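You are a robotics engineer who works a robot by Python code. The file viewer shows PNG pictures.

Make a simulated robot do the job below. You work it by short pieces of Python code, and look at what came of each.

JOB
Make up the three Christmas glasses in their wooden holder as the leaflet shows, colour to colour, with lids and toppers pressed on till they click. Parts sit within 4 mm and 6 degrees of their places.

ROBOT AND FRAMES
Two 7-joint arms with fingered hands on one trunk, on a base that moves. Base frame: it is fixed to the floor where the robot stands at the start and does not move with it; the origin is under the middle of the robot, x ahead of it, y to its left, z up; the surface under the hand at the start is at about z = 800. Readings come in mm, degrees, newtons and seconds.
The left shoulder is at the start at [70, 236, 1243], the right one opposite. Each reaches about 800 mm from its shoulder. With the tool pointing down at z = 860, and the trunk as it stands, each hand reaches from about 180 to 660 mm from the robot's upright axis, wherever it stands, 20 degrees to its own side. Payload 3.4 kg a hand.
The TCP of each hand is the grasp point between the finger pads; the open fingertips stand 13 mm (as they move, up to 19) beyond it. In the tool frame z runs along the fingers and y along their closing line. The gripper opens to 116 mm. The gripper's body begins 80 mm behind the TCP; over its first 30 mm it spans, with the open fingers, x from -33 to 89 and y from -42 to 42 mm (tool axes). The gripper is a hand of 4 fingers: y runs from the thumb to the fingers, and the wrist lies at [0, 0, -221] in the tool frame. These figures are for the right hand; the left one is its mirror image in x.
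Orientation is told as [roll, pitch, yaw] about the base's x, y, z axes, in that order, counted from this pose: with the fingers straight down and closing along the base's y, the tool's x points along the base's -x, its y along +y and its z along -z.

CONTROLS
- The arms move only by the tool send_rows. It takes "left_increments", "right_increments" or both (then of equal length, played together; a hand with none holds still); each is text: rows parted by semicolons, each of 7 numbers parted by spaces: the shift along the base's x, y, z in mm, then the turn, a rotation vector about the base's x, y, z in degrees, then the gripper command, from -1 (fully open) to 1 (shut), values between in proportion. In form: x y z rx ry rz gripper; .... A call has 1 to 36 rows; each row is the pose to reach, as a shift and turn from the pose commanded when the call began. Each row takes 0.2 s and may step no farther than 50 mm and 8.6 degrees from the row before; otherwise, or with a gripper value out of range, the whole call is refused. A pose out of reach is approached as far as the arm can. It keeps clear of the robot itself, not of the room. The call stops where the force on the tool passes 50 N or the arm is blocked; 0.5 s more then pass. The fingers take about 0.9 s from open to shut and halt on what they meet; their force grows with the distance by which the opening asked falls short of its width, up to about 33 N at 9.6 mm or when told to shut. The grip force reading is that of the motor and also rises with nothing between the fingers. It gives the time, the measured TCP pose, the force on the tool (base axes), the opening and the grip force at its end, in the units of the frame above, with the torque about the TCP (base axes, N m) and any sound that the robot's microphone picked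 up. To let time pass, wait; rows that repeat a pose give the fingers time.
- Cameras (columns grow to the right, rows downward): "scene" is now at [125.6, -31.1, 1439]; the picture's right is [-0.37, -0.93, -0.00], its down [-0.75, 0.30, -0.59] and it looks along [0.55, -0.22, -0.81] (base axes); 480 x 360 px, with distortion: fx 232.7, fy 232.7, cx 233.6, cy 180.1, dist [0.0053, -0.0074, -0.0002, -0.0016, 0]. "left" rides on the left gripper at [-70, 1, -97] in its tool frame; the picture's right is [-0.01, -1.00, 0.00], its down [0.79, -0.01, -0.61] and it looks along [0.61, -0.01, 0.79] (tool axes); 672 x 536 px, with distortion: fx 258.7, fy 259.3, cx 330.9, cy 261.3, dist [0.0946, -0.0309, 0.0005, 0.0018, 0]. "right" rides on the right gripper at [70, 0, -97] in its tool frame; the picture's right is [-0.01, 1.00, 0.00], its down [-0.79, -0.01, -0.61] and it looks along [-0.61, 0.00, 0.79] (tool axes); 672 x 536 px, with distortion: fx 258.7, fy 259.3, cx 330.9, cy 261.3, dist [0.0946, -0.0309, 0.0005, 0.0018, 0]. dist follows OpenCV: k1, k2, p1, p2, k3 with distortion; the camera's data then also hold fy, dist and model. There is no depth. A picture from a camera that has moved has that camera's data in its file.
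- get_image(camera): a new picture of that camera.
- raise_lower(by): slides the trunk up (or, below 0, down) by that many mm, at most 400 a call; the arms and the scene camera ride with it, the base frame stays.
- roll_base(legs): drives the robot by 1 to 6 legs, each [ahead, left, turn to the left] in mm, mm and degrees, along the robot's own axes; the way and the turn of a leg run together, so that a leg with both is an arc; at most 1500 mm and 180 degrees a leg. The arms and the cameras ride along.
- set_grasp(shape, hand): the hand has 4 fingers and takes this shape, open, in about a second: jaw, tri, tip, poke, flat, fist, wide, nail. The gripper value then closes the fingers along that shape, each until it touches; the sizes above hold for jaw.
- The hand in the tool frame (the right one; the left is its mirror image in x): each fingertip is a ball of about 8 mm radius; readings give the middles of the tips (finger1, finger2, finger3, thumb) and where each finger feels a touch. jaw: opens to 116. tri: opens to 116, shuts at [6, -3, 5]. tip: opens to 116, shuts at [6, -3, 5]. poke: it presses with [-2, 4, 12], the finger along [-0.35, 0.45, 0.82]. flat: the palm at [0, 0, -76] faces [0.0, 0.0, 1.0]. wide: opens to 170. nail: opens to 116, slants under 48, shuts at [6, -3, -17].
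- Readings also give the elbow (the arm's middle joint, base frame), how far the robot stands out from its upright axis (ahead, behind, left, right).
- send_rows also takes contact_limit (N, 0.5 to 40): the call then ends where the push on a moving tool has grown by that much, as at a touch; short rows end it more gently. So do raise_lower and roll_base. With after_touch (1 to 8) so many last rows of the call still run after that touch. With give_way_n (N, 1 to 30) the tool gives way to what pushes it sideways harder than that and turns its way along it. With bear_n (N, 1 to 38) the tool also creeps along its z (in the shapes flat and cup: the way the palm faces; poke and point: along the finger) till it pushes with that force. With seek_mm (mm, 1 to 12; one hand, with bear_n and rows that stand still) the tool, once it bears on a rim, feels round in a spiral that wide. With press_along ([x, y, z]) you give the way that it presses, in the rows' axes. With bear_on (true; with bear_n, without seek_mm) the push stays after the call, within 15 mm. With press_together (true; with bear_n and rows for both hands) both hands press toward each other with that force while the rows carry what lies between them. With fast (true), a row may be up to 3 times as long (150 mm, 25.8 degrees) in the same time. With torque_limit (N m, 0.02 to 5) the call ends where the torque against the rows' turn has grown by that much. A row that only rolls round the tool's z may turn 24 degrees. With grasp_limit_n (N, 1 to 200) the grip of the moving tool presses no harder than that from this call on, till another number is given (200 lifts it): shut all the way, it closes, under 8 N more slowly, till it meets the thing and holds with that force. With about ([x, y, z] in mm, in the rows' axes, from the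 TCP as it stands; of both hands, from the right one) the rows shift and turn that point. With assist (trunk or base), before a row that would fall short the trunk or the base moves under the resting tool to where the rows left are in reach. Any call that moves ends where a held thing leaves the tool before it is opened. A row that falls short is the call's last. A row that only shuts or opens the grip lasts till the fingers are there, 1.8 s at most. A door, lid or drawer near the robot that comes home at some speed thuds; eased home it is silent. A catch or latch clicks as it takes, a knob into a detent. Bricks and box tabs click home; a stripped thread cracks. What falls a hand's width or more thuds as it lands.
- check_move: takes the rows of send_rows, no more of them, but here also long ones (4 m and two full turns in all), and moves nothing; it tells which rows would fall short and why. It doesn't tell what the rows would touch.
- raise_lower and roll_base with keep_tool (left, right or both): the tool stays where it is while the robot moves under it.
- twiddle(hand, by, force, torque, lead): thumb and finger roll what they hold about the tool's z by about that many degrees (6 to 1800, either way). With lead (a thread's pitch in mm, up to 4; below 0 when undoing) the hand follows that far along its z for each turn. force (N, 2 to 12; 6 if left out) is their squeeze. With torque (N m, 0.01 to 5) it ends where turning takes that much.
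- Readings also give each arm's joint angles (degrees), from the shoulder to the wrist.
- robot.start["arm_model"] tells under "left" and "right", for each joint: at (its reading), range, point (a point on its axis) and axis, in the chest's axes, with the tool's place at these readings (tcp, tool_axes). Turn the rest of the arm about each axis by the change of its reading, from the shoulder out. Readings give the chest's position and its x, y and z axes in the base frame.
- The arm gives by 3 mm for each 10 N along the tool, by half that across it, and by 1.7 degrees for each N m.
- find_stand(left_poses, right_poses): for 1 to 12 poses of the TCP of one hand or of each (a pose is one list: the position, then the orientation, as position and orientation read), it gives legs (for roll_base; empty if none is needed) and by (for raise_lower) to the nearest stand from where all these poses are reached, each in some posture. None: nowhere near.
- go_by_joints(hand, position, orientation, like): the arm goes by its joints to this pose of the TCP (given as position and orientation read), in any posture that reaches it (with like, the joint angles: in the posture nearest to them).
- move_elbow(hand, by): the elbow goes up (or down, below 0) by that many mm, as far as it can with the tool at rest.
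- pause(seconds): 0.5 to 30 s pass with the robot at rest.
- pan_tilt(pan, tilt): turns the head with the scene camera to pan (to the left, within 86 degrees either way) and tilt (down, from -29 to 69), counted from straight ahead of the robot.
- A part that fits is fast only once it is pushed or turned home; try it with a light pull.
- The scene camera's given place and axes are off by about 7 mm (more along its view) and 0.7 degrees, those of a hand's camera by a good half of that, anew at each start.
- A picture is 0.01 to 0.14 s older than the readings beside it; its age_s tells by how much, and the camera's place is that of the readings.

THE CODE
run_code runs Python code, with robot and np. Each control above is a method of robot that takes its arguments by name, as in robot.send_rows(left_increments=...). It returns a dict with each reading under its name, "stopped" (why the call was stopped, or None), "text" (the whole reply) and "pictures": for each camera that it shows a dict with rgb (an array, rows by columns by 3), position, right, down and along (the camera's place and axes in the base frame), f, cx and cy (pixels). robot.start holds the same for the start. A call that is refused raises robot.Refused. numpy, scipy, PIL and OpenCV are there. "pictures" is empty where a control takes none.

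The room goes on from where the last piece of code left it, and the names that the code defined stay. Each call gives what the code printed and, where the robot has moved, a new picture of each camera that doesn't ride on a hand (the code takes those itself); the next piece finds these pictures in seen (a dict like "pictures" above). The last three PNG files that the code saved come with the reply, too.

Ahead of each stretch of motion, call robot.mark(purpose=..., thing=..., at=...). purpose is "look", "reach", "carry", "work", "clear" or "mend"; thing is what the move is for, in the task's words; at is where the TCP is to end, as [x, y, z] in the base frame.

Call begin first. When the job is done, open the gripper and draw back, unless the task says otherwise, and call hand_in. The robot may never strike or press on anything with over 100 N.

Request:
begin()

```text
The code runs in /workdir/runs/start0.
t: 0.0
left_position: [408.3, -52.1, 1125.2]
left_orientation: [0.2, 0.0, 0.1]
left_force: [-0.2, -0.3, -0.1]
left_wrist_torque: [0.02, 0.02, 0.04]
left_finger_gap: 115.7
left_finger_force: 0.0
left_shape: jaw
left_fingertips: [[-18.6, 66.1, 5.3], [18.7, 65.8, 5.6], [19.5, -66.2, 5.1], [-19.4, -65.9, 5.1]]
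left_joint angles: [98.2, 7.1, -80.3, 88.7, -82.0, 100.8, -7.0]
left_elbow: [339.8, 240.9, 1287.5]
right_position: [309.3, -360.5, 1128.9]
right_orientation: [-0.1, 0.0, 0.1]
right_force: [0.0, 0.0, -0.4]
right_wrist_torque: [0.01, -0.02, 0.01]
right_finger_gap: 115.8
right_finger_force: 0.1
right_shape: jaw
right_fingertips: [[19.0, 66.2, 4.6], [-19.3, 66.4, 5.1], [-19.6, -66.7, 5.3], [19.4, -65.6, 5.1]]
right_joint angles: [46.7, 105.7, -27.9, 132.2, -68.7, 97.0, 123.8]
right_elbow: [43.3, -505.4, 1302.1]
trunk travel left (down, up): [-750.0, 190.0]
robot x, y, heading: [-2.0, 0.2, 0.2]
stands out: [504.0, 263.0, 301.0, 577.0]
chest position: [2.0, -2.0, 1244.4]
chest axes: [[1.0, 0.0, -0.0021], [0.0, 1.0, 0.0016], [0.0021, -0.0016, 1.0]]
head pan, tilt: [-21.6, 53.8]
at 0 s; pictures: scene
```

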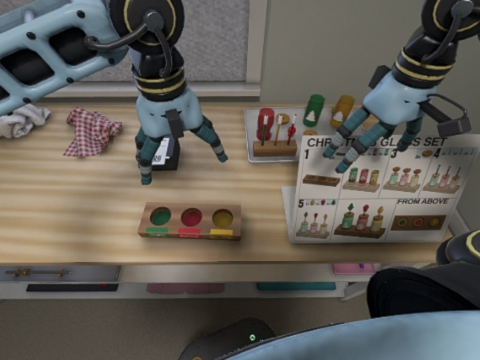

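```python
from PIL import Image
import cv2, json
print(robot.start.keys())
for k,v in robot.start.items():
    if k not in('pictures','text'): print(k,v)
def save(p,name,scale=1,crop=None):
    im=Image.fromarray(p['rgb'])
    if crop: im=im.crop(crop)
    if scale!=1: im=im.resize((int(im.width*scale),int(im.height*scale)),Image.LANCZOS)
    im.save(name)
S0=robot.get_image(camera='scene');print(S0.keys())
S0=S0['pictures']['scene']
L0=robot.get_image(camera='left')['pictures']['left']
R0=robot.get_image(camera='right')['pictures']['right']
print({k:v for k,v in L0.items() if k!='rgb'})
save(S0,'s.png',3);save(L0,'l.png',2);save(R0,'r.png',2)
```

```text
dict_keys(['stopped', 'text', 't', 'left_position', 'left_orientation', 'left_force', 'left_wrist_torque', 'left_finger_gap', 'left_finger_force', 'left_shape', 'left_fingertips', 'left_joint angles', 'left_elbow', 'right_position', 'right_orientation', 'right_force', 'right_wrist_torque', 'right_finger_gap', 'right_finger_force', 'right_shape', 'right_fingertips', 'right_joint angles', 'right_elbow', 'trunk travel left (down, up)', 'robot x, y, heading', 'stands out', 'chest position', 'chest axes', 'head pan, tilt', 'pictures', 'arm_model'])
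stopped None
t 0.0
left_position [408.3, -52.1, 1125.2]
left_orientation [0.2, 0.0, 0.1]
left_force [-0.2, -0.3, -0.1]
left_wrist_torque [0.02, 0.02, 0.04]
left_finger_gap 115.7
left_finger_force 0.0
left_shape jaw
left_fingertips [[-18.6, 66.1, 5.3], [18.7, 65.8, 5.6], [19.5, -66.2, 5.1], [-19.4, -65.9, 5.1]]
left_joint angles [98.2, 7.1, -80.3, 88.7, -82.0, 100.8, -7.0]
left_elbow [339.8, 240.9, 1287.5]
right_position [309.3, -360.5, 1128.9]
right_orientation [-0.1, 0.0, 0.1]
right_force [0.0, 0.0, -0.4]
right_wrist_torque [0.01, -0.02, 0.01]
right_finger_gap 115.8
right_finger_force 0.1
right_shape jaw
right_fingertips [[19.0, 66.2, 4.6], [-19.3, 66.4, 5.1], [-19.6, -66.7, 5.3], [19.4, -65.6, 5.1]]
right_joint angles [46.7, 105.7, -27.9, 132.2, -68.7, 97.0, 123.8]
right_elbow [43.3, -505.4, 1302.1]
trunk travel left (down, up) [-750.0, 190.0]
robot x, y, heading [-2.0, 0.2, 0.2]
stands out [504.0, 263.0, 301.0, 577.0]
chest position [2.0, -2.0, 1244.4]
chest axes [[1.0, 0.0, -0.0021], [0.0, 1.0, 0.0016], [0.0021, -0.0016, 1.0]]
head pan, tilt [-21.6, 53.8]
arm_model {'left': {'at': [98.2, 7.11, -80.29, 88.69, -82.04, 100.77, -7.0], 'range': [[-66.0, 170.0], [-23.0, 147.0], [-147.0, 147.0], [2.0, 144.0], [-164.0, 164.0], [-115.0, 115.0], [-172.0, 172.0]], 'point': [[67.4, 171.1, 0.0], [67.4, 238.0, -0.1], [148.0, 248.2, 11.6], [338.7, 243.9, 44.4], [378.3, 153.5, 66.8], [402.8, -47.7, 105.8], [403.0, -47.8, 50.8]], 'axis': [[0.0, -1.0, 0.0016], [-0.1446, 0.0016, 0.9895], [-0.9819, -0.124, -0.1433], [0.1632, -0.1689, -0.972], [-0.1188, 0.9747, -0.1893], [0.9926, 0.1215, 0.0031], [-0.0033, 0.0021, 1.0]], 'slides': [False, False, False, False, False, False, False], 'tcp': [403.6, -48.2, -115.6], 'tool_axes': [[-1.0, 0.0003, -0.0033], [0.0003, 1.0, -0.0021], [0.0033, -0.0021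, -1.0]]}, 'right': {'at': [46.66, 105.68, -27.88, 132.17, -68.7, 97.04, 123.78], 'range': [[-66.0, 170.0], [-23.0, 147.0], [-147.0, 147.0], [2.0, 144.0], [-164.0, 164.0], [-115.0, 115.0], [-172.0, 172.0]], 'point': [[67.4, -167.2, 0.5], [67.4, -234.1, 0.6], [51.3, -313.1, 15.9], [40.3, -501.0, 61.3], [134.1, -470.2, 83.7], [304.2, -356.1, 109.3], [304.3, -356.2, 54.3]], 'axis': [[0.0, -1.0, 0.0016], [-0.6848, -0.0011, -0.7287], [-0.197, -0.9625, 0.1866], [-0.2999, 0.2404, 0.9232], [0.824, 0.5528, 0.1238], [-0.5567, 0.8307, -0.0037], [0.0031, -0.0024, -1.0]], 'slides': [False, False, False, False, False, False, False], 'tcp': [304.9, -356.6, -112.1], 'tool_axes': [[-1.0, -0.0008, -0.0031], [-0.0008, 1.0, -0.0024], [0.0031, -0.0024, -1.0]]}}
dict_keys(['stopped', 'text', 'taken', 'pictures'])
{'position': array([ 478.6,  -49.6, 1222.9]), 'right': array([ 8.6e-03, -1.0e+00,  6.0e-04]), 'down': array([-0.7946, -0.0064,  0.6071]), 'along': array([-0.6071, -0.0057, -0.7946]), 'f': 258.7, 'cx': 330.9, 'cy': 261.3, 'fy': 259.3, 'dist': array([ 0.0946, -0.0309,  0.0005,  0.0018,  0.    ]), 'model': 'radial', 'age_s': 0.025}
at 0 s; pictures: s.png, l.png, r.png
```

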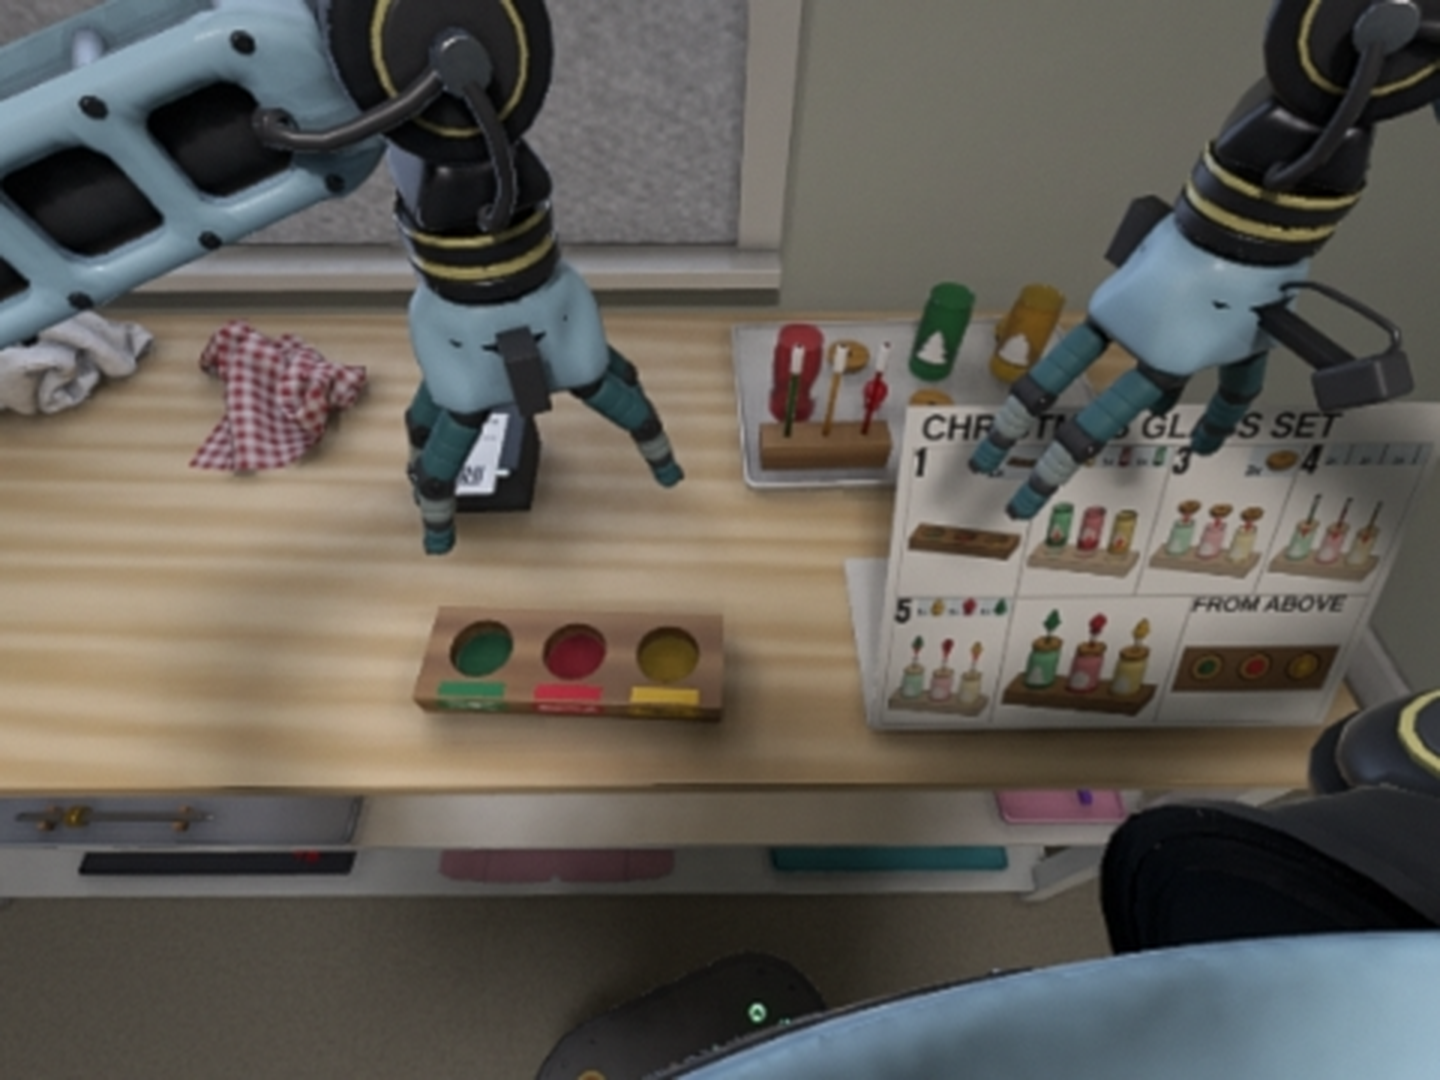

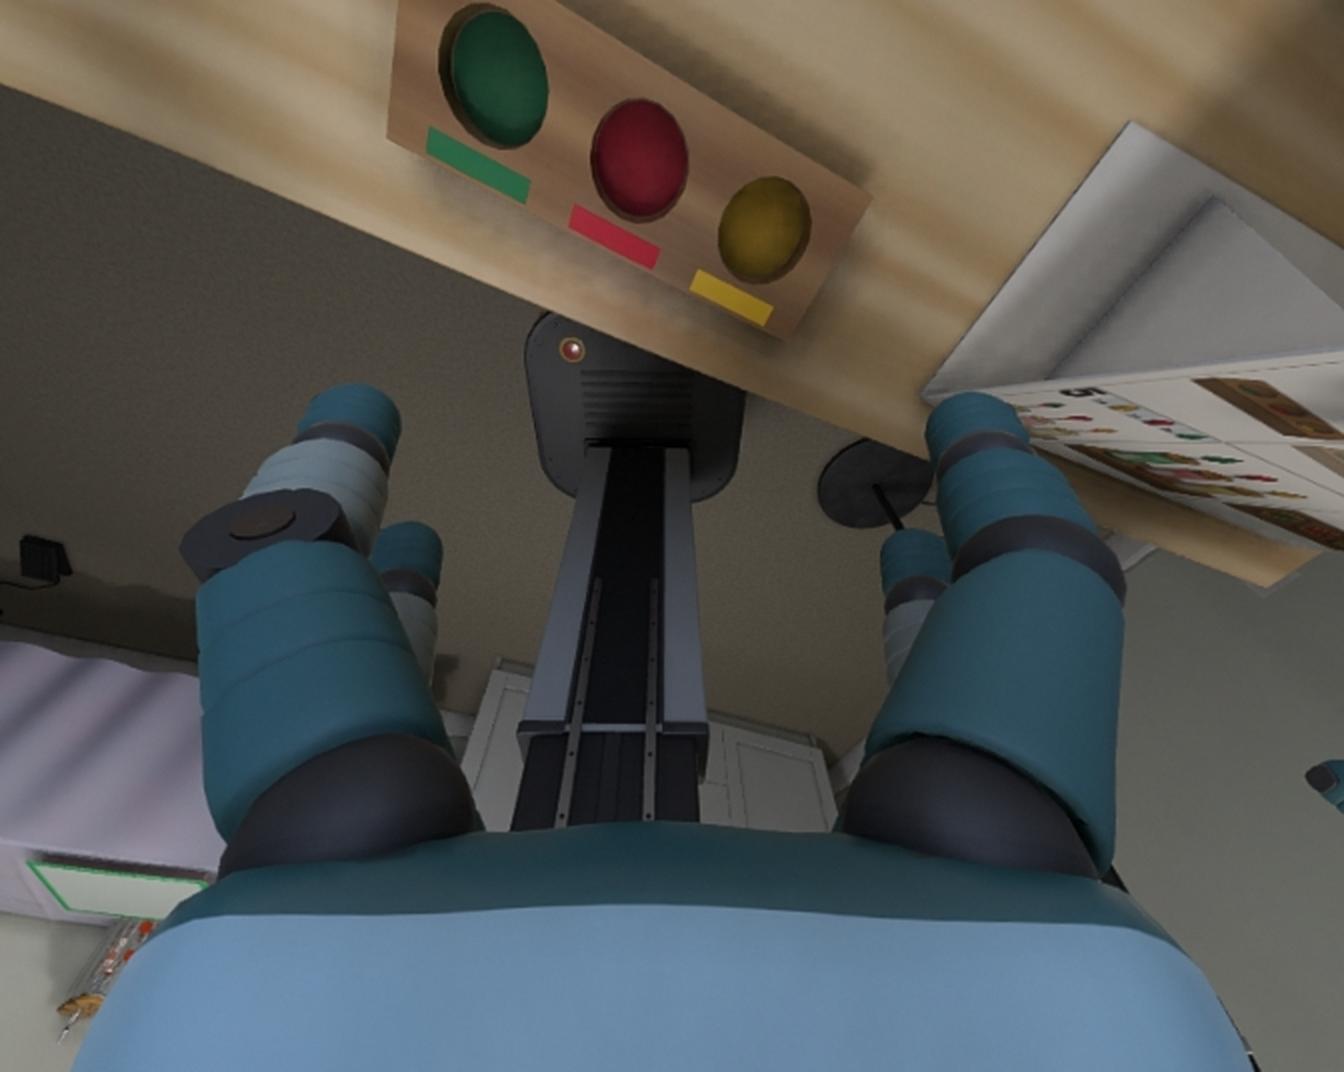

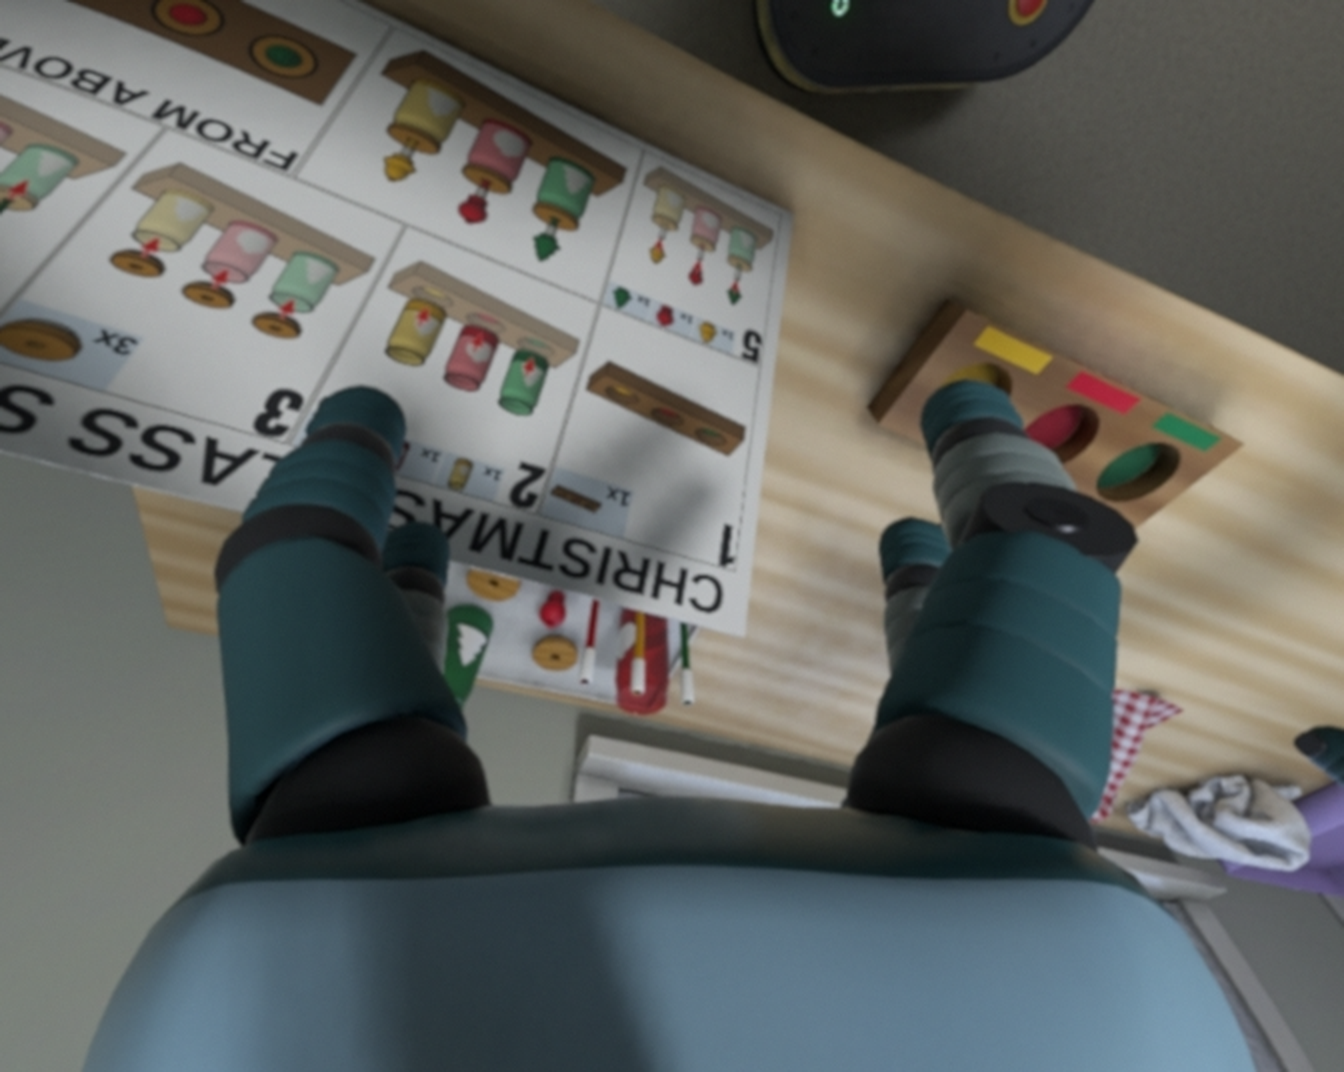

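```python
save(S0,'s.png',7,(285,125,480,250))
im=Image.fromarray(R0['rgb']).rotate(180).crop((260,170,672,536)).resize((412*3,366*3),Image.LANCZOS);im.save('r.png')
save(S0,'s2.png',10,(235,85,375,175))
```

```text
at 0 s; pictures: s.png, r.png, s2.png
```

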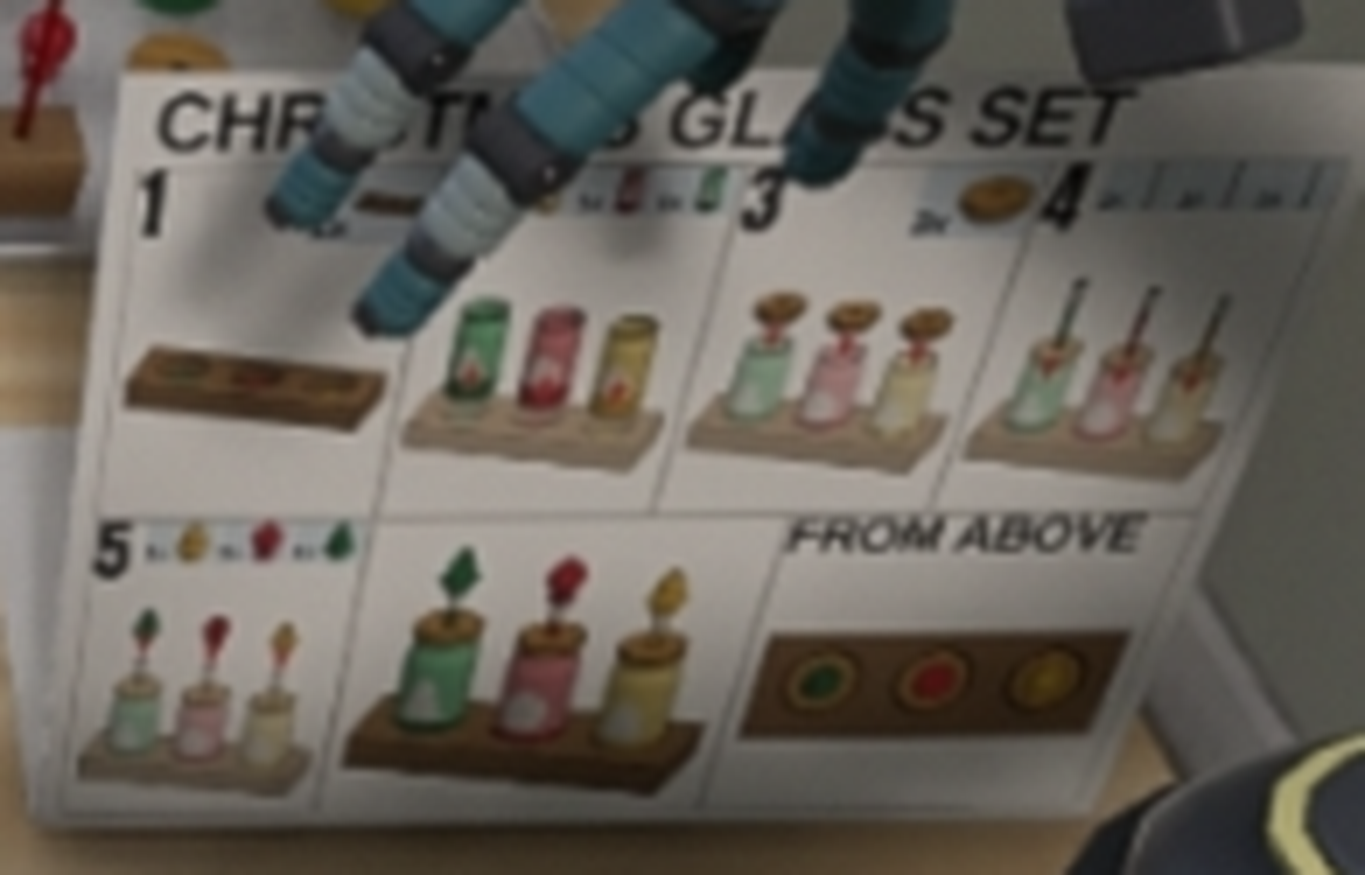

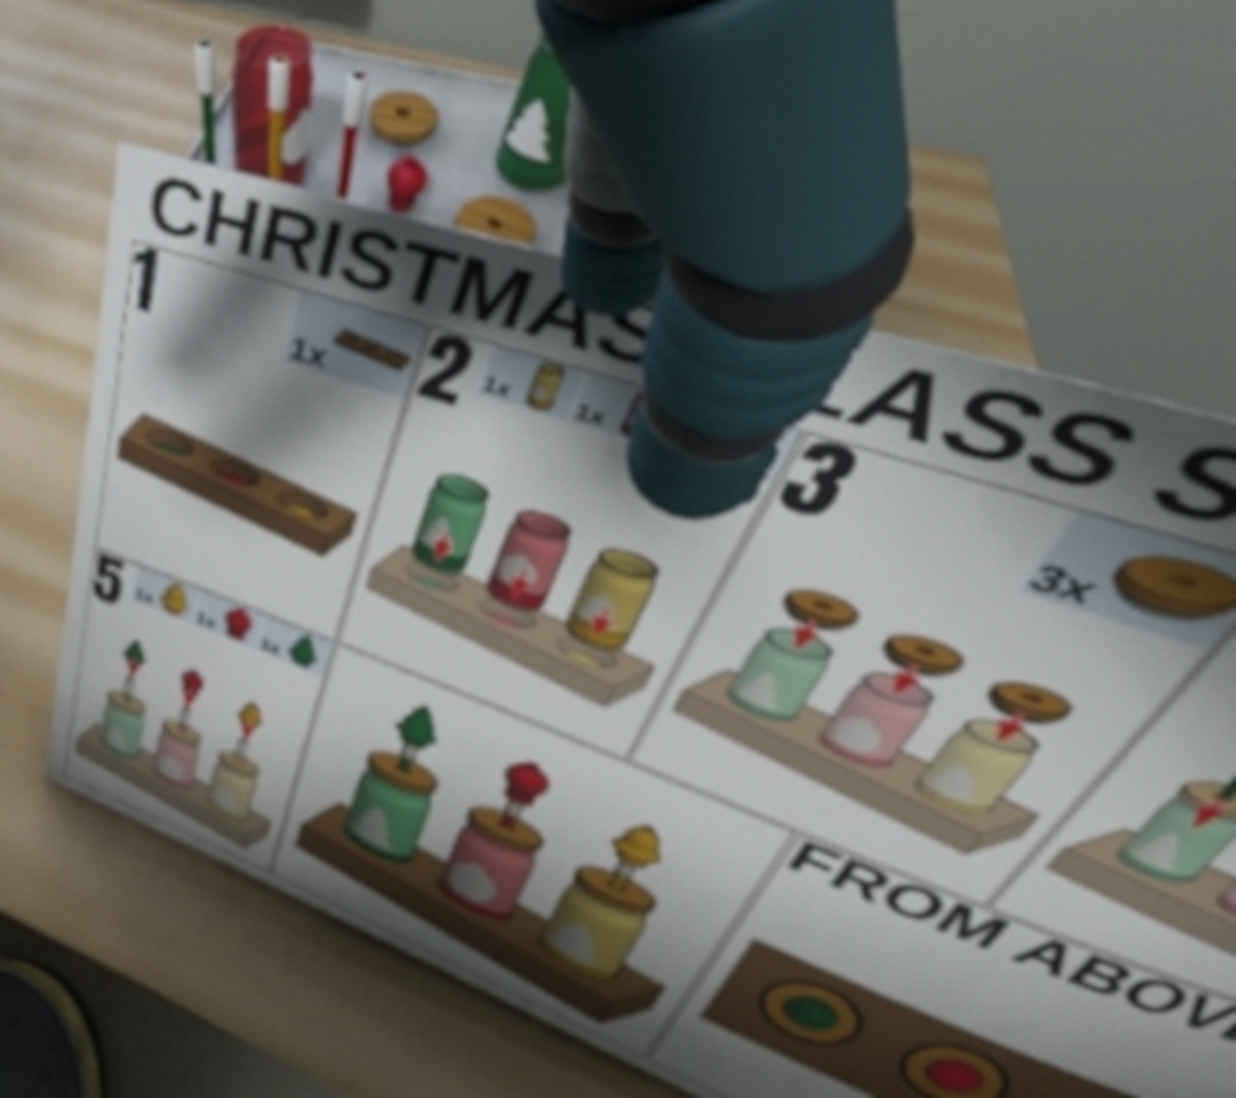

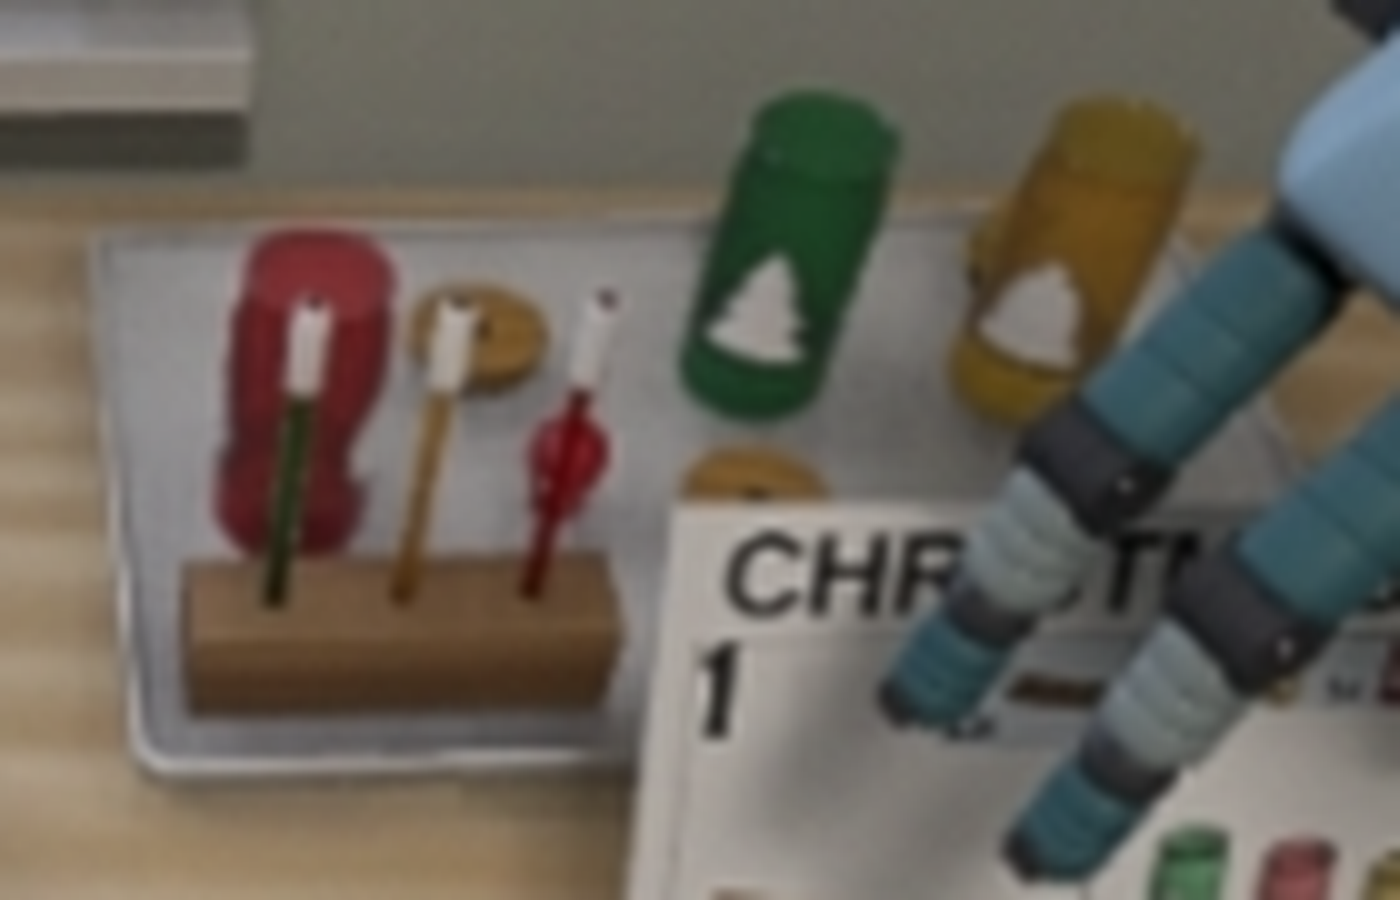

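```python
from scipy.spatial.transform import Rotation as Rot
np.set_printoptions(precision=1,suppress=True,linewidth=160)
def KD(p):
    return np.array([[p['f'],0,p['cx']],[0,p.get('fy',p['f']),p['cy']],[0,0,1.]]),np.array(p['dist'],float)
def CR(p):
    return np.array([p['right'],p['down'],p['along']],float).T
def ray(p,u,v):
    K,D=KD(p)
    q=cv2.undistortPointsIter(np.array([[[u,v]]],float),K,D,None,None,(cv2.TERM_CRITERIA_COUNT|cv2.TERM_CRITERIA_EPS,100,1e-9))[0,0]
    d=CR(p)@np.array([q[0],q[1],1]);return np.array(p['position'],float),d/np.linalg.norm(d)
def onz(p,u,v,z):
    o,d=ray(p,u,v);return o+d*(z-o[2])/d[2]
def proj(p,X):
    X=np.atleast_2d(np.array(X,float));K,D=KD(p)
    c=(X-p['position'])@CR(p)
    return cv2.projectPoints(c.reshape(-1,1,3),np.zeros(3),np.zeros(3),K,D)[0].reshape(-1,2)
def tri(*obs):
    A=np.zeros((3,3));b=np.zeros(3);rs=[]
    for p,u,v in obs:
        o,d=ray(p,u,v);M=np.eye(3)-np.outer(d,d);A+=M;b+=M@o;rs.append((o,M))
    X=np.linalg.solve(A,b);return X,np.array([np.linalg.norm(M@(X-o)) for o,M in rs])
print({k:v for k,v in S0.items() if k!='rgb'})
s=lambda u,v:(S0,u/3-.33,v/3-.33)
l=lambda u,v:(L0,u/2-.25,v/2-.25)
r=lambda u,v:(R0,u/2-.25,v/2-.25)
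print('holder front right',tri(s(724,708),l(783,339),r(966,309)))
print('holder front left',tri(s(415,699),l(387,137),r(1242,442)))
print('holder back right',tri(s(724,615),l(872,197),r(884,421)))
print('leaflet bl',tri(s(872,726),l(924,394),r(793,211)))
print('leaflet tl',tri(s(907,405),r(745,634)))
print('straw green top',tri(s(800,345),r(688,702)))
print('straw y top',tri(s(843,345),r(639,692)))
print('straw r top',tri(s(887,345),r(586,682)))
print('lid',tri(s(850,354),r(555,656)))
for n,uv in dict(edge1=(0,792),edge2=(1300,785),back1=(200,315),back2=(900,315),trayFL=(748,490),trayBL=(733,325),trayBR=(1060,322),gg=(930,362),gy=(1012,365),gr=(793,408),leafBR=(1325,722),box=(532,510),stand=(846,560)).items():
    print(n,onz(*s(*uv),800))
```

```text
{'position': array([ 125.6,  -31.1, 1439. ]), 'right': array([-0.4, -0.9, -0. ]), 'down': array([-0.8,  0.3, -0.6]), 'along': array([ 0.5, -0.2, -0.8]), 'f': 232.7, 'cx': 233.6, 'cy': 180.1, 'fy': 232.7, 'dist': array([ 0., -0., -0., -0.,  0.]), 'model': 'radial', 'age_s': 0.023}
holder front right (array([ 352.6, -142.3,  830.4]), array([1. , 2.6, 1.8]))
holder front left (array([466. , 115.7, 827.7]), array([4.2, 3.6, 2.5]))
holder back right (array([ 438.2, -179.7,  836.1]), array([2.5, 0.9, 1.9]))
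leaflet bl (array([ 294.9, -270.5,  803.4]), array([0.7, 0.9, 1.5]))
leaflet tl (array([ 435.9, -323.2, 1065.2]), array([3.7, 3.7]))
straw green top (array([ 636.5, -343.1,  967.6]), array([4.4, 4.4]))
straw y top (array([ 619.7, -384.4,  968.6]), array([3.9, 3.9]))
straw r top (array([ 602.9, -426.9,  969.5]), array([3.1, 3.1]))
lid (array([ 758.1, -497.5,  819.8]), array([3.4, 3.4]))
edge1 [530.7 485.6 800. ]
edge2 [ 104.  -605.1  800. ]
back1 [1214.   333.4  800. ]
back2 [ 833.9 -627.3  800. ]
trayFL [ 607.5 -281.1  800. ]
trayBL [ 903.3 -388.1  800. ]
trayBR [ 732.9 -837.1  800. ]
gg [ 726.8 -610.7  800. ]
gy [ 679.4 -713.1  800. ]
gr [ 714.5 -393.   800. ]
leafBR [ 139.1 -677.1  800. ]
box [672.7 -34.1 800. ]
stand [ 474.5 -341.2  800. ]
at 0 s; pictures: none, as the robot has not moved
```

```python
np.set_printoptions(precision=3,suppress=True,linewidth=160)
TH=np.radians(-21.4)
RT=Rot.from_euler('z',TH).as_matrix()   # table->base
def T(X): return np.array(X,float)@RT   # base->table coordinates (u,w,z)
def B(X): return np.array(X,float)@RT.T
for z in (0,100,200,300):
    print(z,'shelf',T(onz(*s(500,893),z)),T(onz(*s(1030,890),z)),'baseboard',T(onz(*s(1365,665),z)),T(onz(*s(1405,705),z)))
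    print('   base',onz(*s(750,955),z),onz(*l(545,312),z),onz(*l(525,360),z),onz(*l(745,400),z),onz(*l(560,492),z),onz(*l(715,497),z))
print(tri(s(757,1012),r(840,5)), tri(s(592,1078),l(572,349),r(1025,3)))
for uv in [(760,20),(775,60),(810,87),(900,88),(1000,78),(1060,45),(1090,5)]:
    print(onz(*r(*uv),200))
print('table end',T(onz(*s(1355,705),800)),T(onz(*l(1267,586),800)),T(onz(*r(168,627),800)),T(onz(*r(135,490),800)))
print('lamp',T(onz(*l(875,485),20)),T(onz(*l(820,485),20)))
print('sill',T(tri(s(778,255),r(590,738))[0]))
for P,O in [((900,-303,900),(0,0,-21)),((900,-303,900),(0,-45,-21)),((900,-303,880),(0,-80,-21))]:
    print(robot.find_stand(right_poses=[list(B(P))+list(O)]))
```

```text
0 shelf [365.529 392.272   0.   ] [ 365.097 -597.768    0.   ] baseboard [  820.669 -1489.413     0.   ] [  724.256 -1525.046     0.   ]
   base [ 219.714 -160.376    0.   ] [135.682 209.763   0.   ] [ 27.447 271.806   0.   ] [ -67.344 -261.766   -0.   ] [-347.356  232.718    0.   ] [-360.764 -208.279    0.   ]
100 shelf [349.042 366.185 100.   ] [ 348.64  -555.055  100.   ] baseboard [  772.553 -1384.737   100.   ] [  682.841 -1417.894   100.   ]
   base [ 213.174 -151.392  100.   ] [163.723 188.554 100.   ] [ 64.339 245.524 100.   ] [ -22.701 -244.416  100.   ] [-279.815  209.632  100.   ] [-292.127 -195.303  100.   ]
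200 shelf [332.556 340.097 200.   ] [ 332.184 -512.342  200.   ] baseboard [  724.438 -1280.062   200.   ] [  641.425 -1310.742   200.   ]
   base [ 206.634 -142.409  200.   ] [191.765 167.345 200.   ] [101.231 219.241 200.   ] [  21.943 -227.067  200.   ] [-212.274  186.546  200.   ] [-223.489 -182.328  200.   ]
300 shelf [316.069 314.01  300.   ] [ 315.727 -469.629  300.   ] baseboard [  676.322 -1175.386   300.   ] [  600.01 -1203.59   300.  ]
   base [ 200.093 -133.425  300.   ] [219.806 146.136 300.   ] [138.123 192.959 300.   ] [  66.586 -209.718  300.   ] [-144.734  163.46   300.   ] [-154.852 -169.352  300.   ]
(array([ 136.836, -120.801,  221.779]), array([0.689, 0.689])) (array([145.987, 114.715, 251.362]), array([5.763, 3.533, 4.466]))
[ 147.145 -223.025  200.   ]
[ 187.613 -196.713  200.   ]
[ 217.532 -141.245  200.   ]
[222.587  -9.271 200.   ]
[216.439 131.343 200.   ]
[183.606 200.982 200.   ]
[143.549 223.406 200.   ]
table end [ 393.439 -618.265  800.   ] [ 323.428 -611.102  800.   ] [1001.305 -610.525  800.   ] [ 798.767 -608.83   800.   ]
lamp [ -51.591 -704.428   20.   ] [-105.743 -567.504   20.   ]
sill [1055.489  -97.067  837.634]
{'stopped': None, 'text': 'legs: None\nby: None', 'legs': None, 'by': None, 'pictures': {}}
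{'stopped': None, 'text': 'legs: [[0.0, -150.0, 0.0], [0.0, 0.0, 30.0]]\nby: -200.0', 'legs': [[0.0, -150.0, 0.0], [0.0, 0.0, 30.0]], 'by': -200.0, 'pictures': {}}
{'stopped': None, 'text': 'legs: [[75.0, 0.0, 0.0], [0.0, 0.0, 15.0]]\nby: -300.0', 'legs': [[75.0, 0.0, 0.0], [0.0, 0.0, 15.0]], 'by': -300.0, 'pictures': {}}
at 0 s; pictures: scene
```

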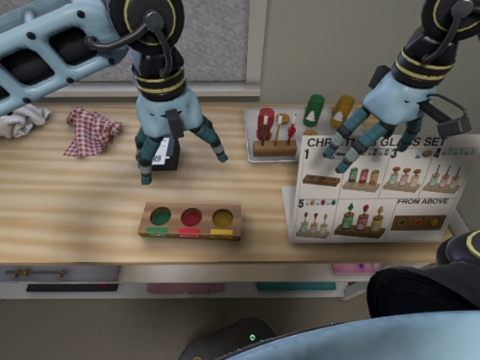

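```python
R00=np.diag([-1.,1,-1])
def Rof(o): return Rot.from_euler('xyz',o,degrees=True).as_matrix()@R00
def Oof(R): return Rot.from_matrix(R@R00).as_euler('xyz',degrees=True)
def Rz(a): return Rot.from_euler('z',a,degrees=True).as_matrix()
def Ry(a): return Rot.from_euler('y',a,degrees=True).as_matrix()
def Rx(a): return Rot.from_euler('x',a,degrees=True).as_matrix()
def RTab(yaw=0,tilt=0,spin=0):
    # yaw: table frame; tilt>0: fingers point forward (along yaw); spin about tool axis
    return RT@Rz(yaw)@Ry(-tilt)@Rz(spin)@R00
ST=dict(robot.start); GR={'left':-1.,'right':-1.}
def upd(res,show=True,h='right'):
    for k,v in res.items():
        if k not in('pictures',): ST[k]=v
    if show:
        print('t',res.get('t'),'stopped:',res.get('stopped'))
        print(' ',h,'T',T(ST[h+'_position']).round(1),'ori',ST[h+'_orientation'],'F',ST[h+'_force'],'Tq',ST[h+'_wrist_torque'],'gap',ST[h+'_finger_gap'],'grip',ST[h+'_finger_force'])
        print('  joints',ST[h+'_joint angles'],'elbowT',T(ST[h+'_elbow']).round(0))
        known=set(robot.start.keys())
        for k,v in res.items():
            if k not in known: print('  ',k,':',v)
    return res
def pose(h='right'): return np.array(ST[h+'_position'],float),Rof(ST[h+'_orientation'])
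def mkrows(h,wps,step=40,astep=7,ease=True,smooth=0,n=None):
    # wps: list of (posT, R or None, grip or None); path from the measured pose
    p0,R0_=pose(h);P=[p0];Rs=[R0_];G=[GR[h]]
    for w in wps:
        P.append(B(w[0]));Rs.append(Rs[-1] if len(w)<2 or w[1] is None else w[1]);G.append(G[-1] if len(w)<3 or w[2] is None else w[2])
    dense=[]
    for i in range(len(P)-1):
        rv=Rot.from_matrix(Rs[i+1]@Rs[i].T).as_rotvec()
        c=max(np.linalg.norm(P[i+1]-P[i])/step,np.degrees(np.linalg.norm(rv))/astep,1e-3)
        m=max(2,int(c*20))
        for t in np.arange(1,m+1)/m:
            dense.append((c/m,P[i]+(P[i+1]-P[i])*t,Rot.from_rotvec(rv*t).as_matrix()@Rs[i],G[i]+(G[i+1]-G[i])*t))
    cum=np.r_[0,np.cumsum([d[0] for d in dense])];tot=cum[-1]
    PP=np.array([p0]+[d[1] for d in dense]);GG=np.array([G[0]]+[d[3] for d in dense]);RR=[R0_]+[d[2] for d in dense]
    if n is None: n=max(1,int(np.ceil(tot+(1.0 if ease and tot>2 else 0)-1e-6)))
    wts=np.ones(n)
    if ease and n>=3: wts[0]=wts[-1]=.5
    ss=np.cumsum(wts)/wts.sum()*tot
    from scipy.spatial.transform import Slerp
    sl=Slerp(cum,Rot.from_matrix(np.array(RR)))
    f=lambda x:np.array([np.interp(x,cum,PP[:,k]) for k in range(3)])
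    rows=[]
    for x in np.minimum(ss,tot):
        hw=min(smooth,x,tot-x)
        p=np.mean([f(y) for y in np.linspace(x-hw,x+hw,9)],0)
        rv=Rot.from_matrix(sl(x).as_matrix()@R0_.T).as_rotvec(degrees=True)
        rows.append(np.r_[p-p0,rv,np.clip(np.interp(x,cum,GG),-1,1)])
    return np.array(rows)
def txt(rows): return '; '.join(' '.join('%.3f'%x for x in r_) for r_ in rows)
def send(h,rows,show=True,**kw):
    res=robot.send_rows(**{h+'_increments':txt(rows)},**kw);GR[h]=float(rows[-1][6]);return upd(res,show,h)
def chk(h,rows): 
    c=robot.check_move(**{h+'_increments':txt(rows)});print(c['text']);return c
def mark(p,t,X): robot.mark(purpose=p,thing=t,at=[float(x) for x in B(X)])
PICS={'S0':S0,'L0':L0,'R0':R0}
def pic(cam,name):
    p=robot.get_image(camera=cam)['pictures'][cam];p=dict(p);p['st']={k:v for k,v in ST.items() if k not in('text','pictures','arm_model')};p['cam']=cam;PICS[name]=p;return p
rows=mkrows('right',[((570,-250,1170),RTab(0))])
chk('right',rows)
mark('look','glasses, lids, straws and toppers on the tray',(570,-250,1170))
res=send('right',rows);print(res['text'])
R1=pic('right','R1');S1=pic('scene','S1')
Image.fromarray(R1['rgb']).rotate(180).resize((1344,1072),Image.LANCZOS).save('r.png')
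```

```text
every row is in reach
right fingertips at the last pose, as now bent (base frame): [[445.0, -371.0, 1166.0], [480.0, -385.0, 1166.0], [432.0, -508.0, 1165.0], [397.0, -494.0, 1165.0]]
t 1.7 stopped: None
  right T [ 568.9 -248.  1169.9] ori [0.1, 0.3, -21.5] F [0.2, -0.4, -0.1] Tq [-0.04, 0.03, 0.02] gap 115.8 grip 0.1
  joints [94.0, 74.7, -68.2, 91.8, -87.9, 115.6, 129.3] elbowT [ 333. -396. 1263.]
   right joints allow a turn about the tool's z of : [40.0, -300.0]
t: 1.7
left_position: [407.8, -52.5, 1125.1]
left_orientation: [0.2, 0.1, 0.1]
left_force: [-0.6, 0.0, 0.6]
left_wrist_torque: [0.01, -0.02, 0.03]
left_finger_gap: 115.7
left_finger_force: 0.1
left_shape: jaw
left_fingertips: [[-18.6, 66.1, 5.3], [18.7, 65.8, 5.6], [19.5, -66.2, 5.1], [-19.4, -65.9, 5.1]]
left_joint angles: [98.2, 7.1, -80.5, 88.9, -82.0, 100.6, -6.8]
left_elbow: [343.3, 242.8, 1287.7]
right_position: [439.2, -438.5, 1169.9]
right_orientation: [0.1, 0.3, -21.5]
right_force: [0.2, -0.4, -0.1]
right_wrist_torque: [-0.04, 0.03, 0.02]
right_finger_gap: 115.8
right_finger_force: 0.1
right_shape: jaw
right_fingertips: [[19.0, 66.2, 4.6], [-19.3, 66.4, 5.1], [-19.6, -66.7, 5.3], [19.4, -65.6, 5.1]]
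right_joint angles: [94.0, 74.7, -68.2, 91.8, -87.9, 115.6, 129.3]
right_elbow: [165.7, -490.5, 1263.4]
right joints allow a turn about the tool's z of: [40.0, -300.0]
trunk travel left (down, up): [-750.0, 190.0]
robot x, y, heading: [-2.0, 0.2, 0.2]
stands out: [503.0, 263.0, 300.0, 556.0]
chest position: [4.4, -1.6, 1245.0]
chest axes: [[1.0, 0.0, -0.0026], [0.0, 1.0, 0.0017], [0.0026, -0.0017, 1.0]]
head pan, tilt: [-21.6, 53.8]
at 2 s; pictures: scene, r.png
```

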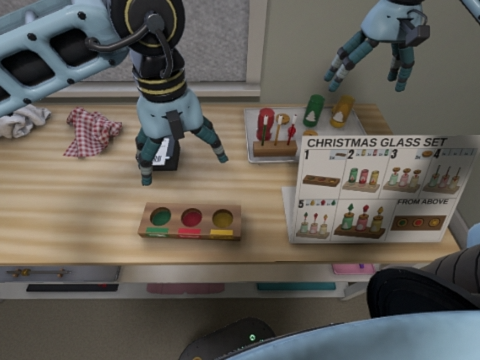

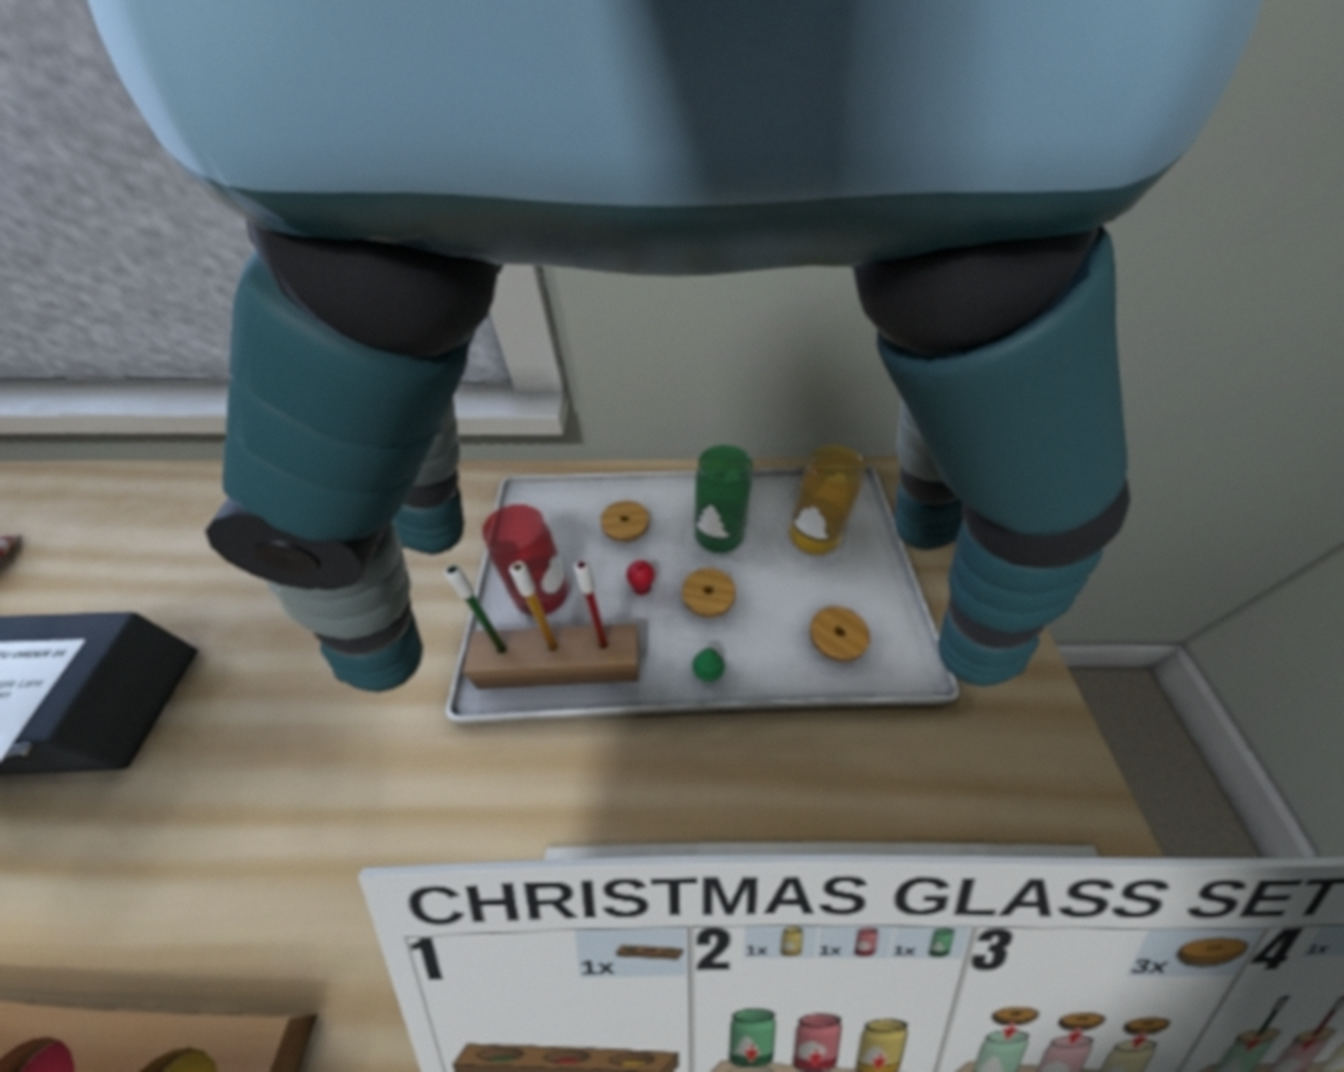

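```python
from PIL import ImageDraw
VIEW={}
def view(name,box,scale,fn,rot=None,pts=None,gain=1.0,curves=None):
    # box in (possibly 180-rotated) image coordinates; remembers the mapping
    p=PICS[name];a=p['rgb'];H,W=a.shape[:2]
    if rot is None: rot=p.get('cam')=='right' or name.startswith('R')
    if gain!=1: a=np.clip(255*(a/255.)**(1/gain),0,255).astype(np.uint8)
    im=Image.fromarray(a)
    if rot: im=im.rotate(180)
    if box is None: box=(0,0,W,H)
    im=im.crop(box);im=im.resize((int(im.width*scale),int(im.height*scale)),Image.BICUBIC)
    VIEW[fn]=(name,box,scale,rot,W,H)
    d=ImageDraw.Draw(im)
    def tov(X):
        q=proj(p,B(X))
        if rot: q=np.array([W-1,H-1])-q
        return (q-np.array(box[:2])+.5)*scale
    if pts is not None:
        for x,y in tov(pts): d.line((x-5,y,x+5,y),fill=(0,255,255));d.line((x,y-5,x,y+5),fill=(0,255,255))
    for c in curves or []:
        d.line([tuple(q) for q in tov(c)],fill=(0,255,255),width=1)
    im.save(fn+'.png')
def ob(fn,x,y):
    name,box,scale,rot,W,H=VIEW[fn]
    u=x/scale-.5+box[0];v=y/scale-.5+box[1]
    if rot: u=W-1-u;v=H-1-v
    return PICS[name],u,v
def circ(c,r,n=48):
    a=np.linspace(0,2*np.pi,n+1);return np.array(c,float)+np.c_[r*np.cos(a),r*np.sin(a),0*a]
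view('R1',(215,210,490,370),5,'a',gain=1.3)
view('S1',(235,85,375,175),10,'b',gain=1.3)
view('R1',(0,280,120,400),7,'c')
```

```text
at 2 s; pictures: a.png, b.png, c.png
```

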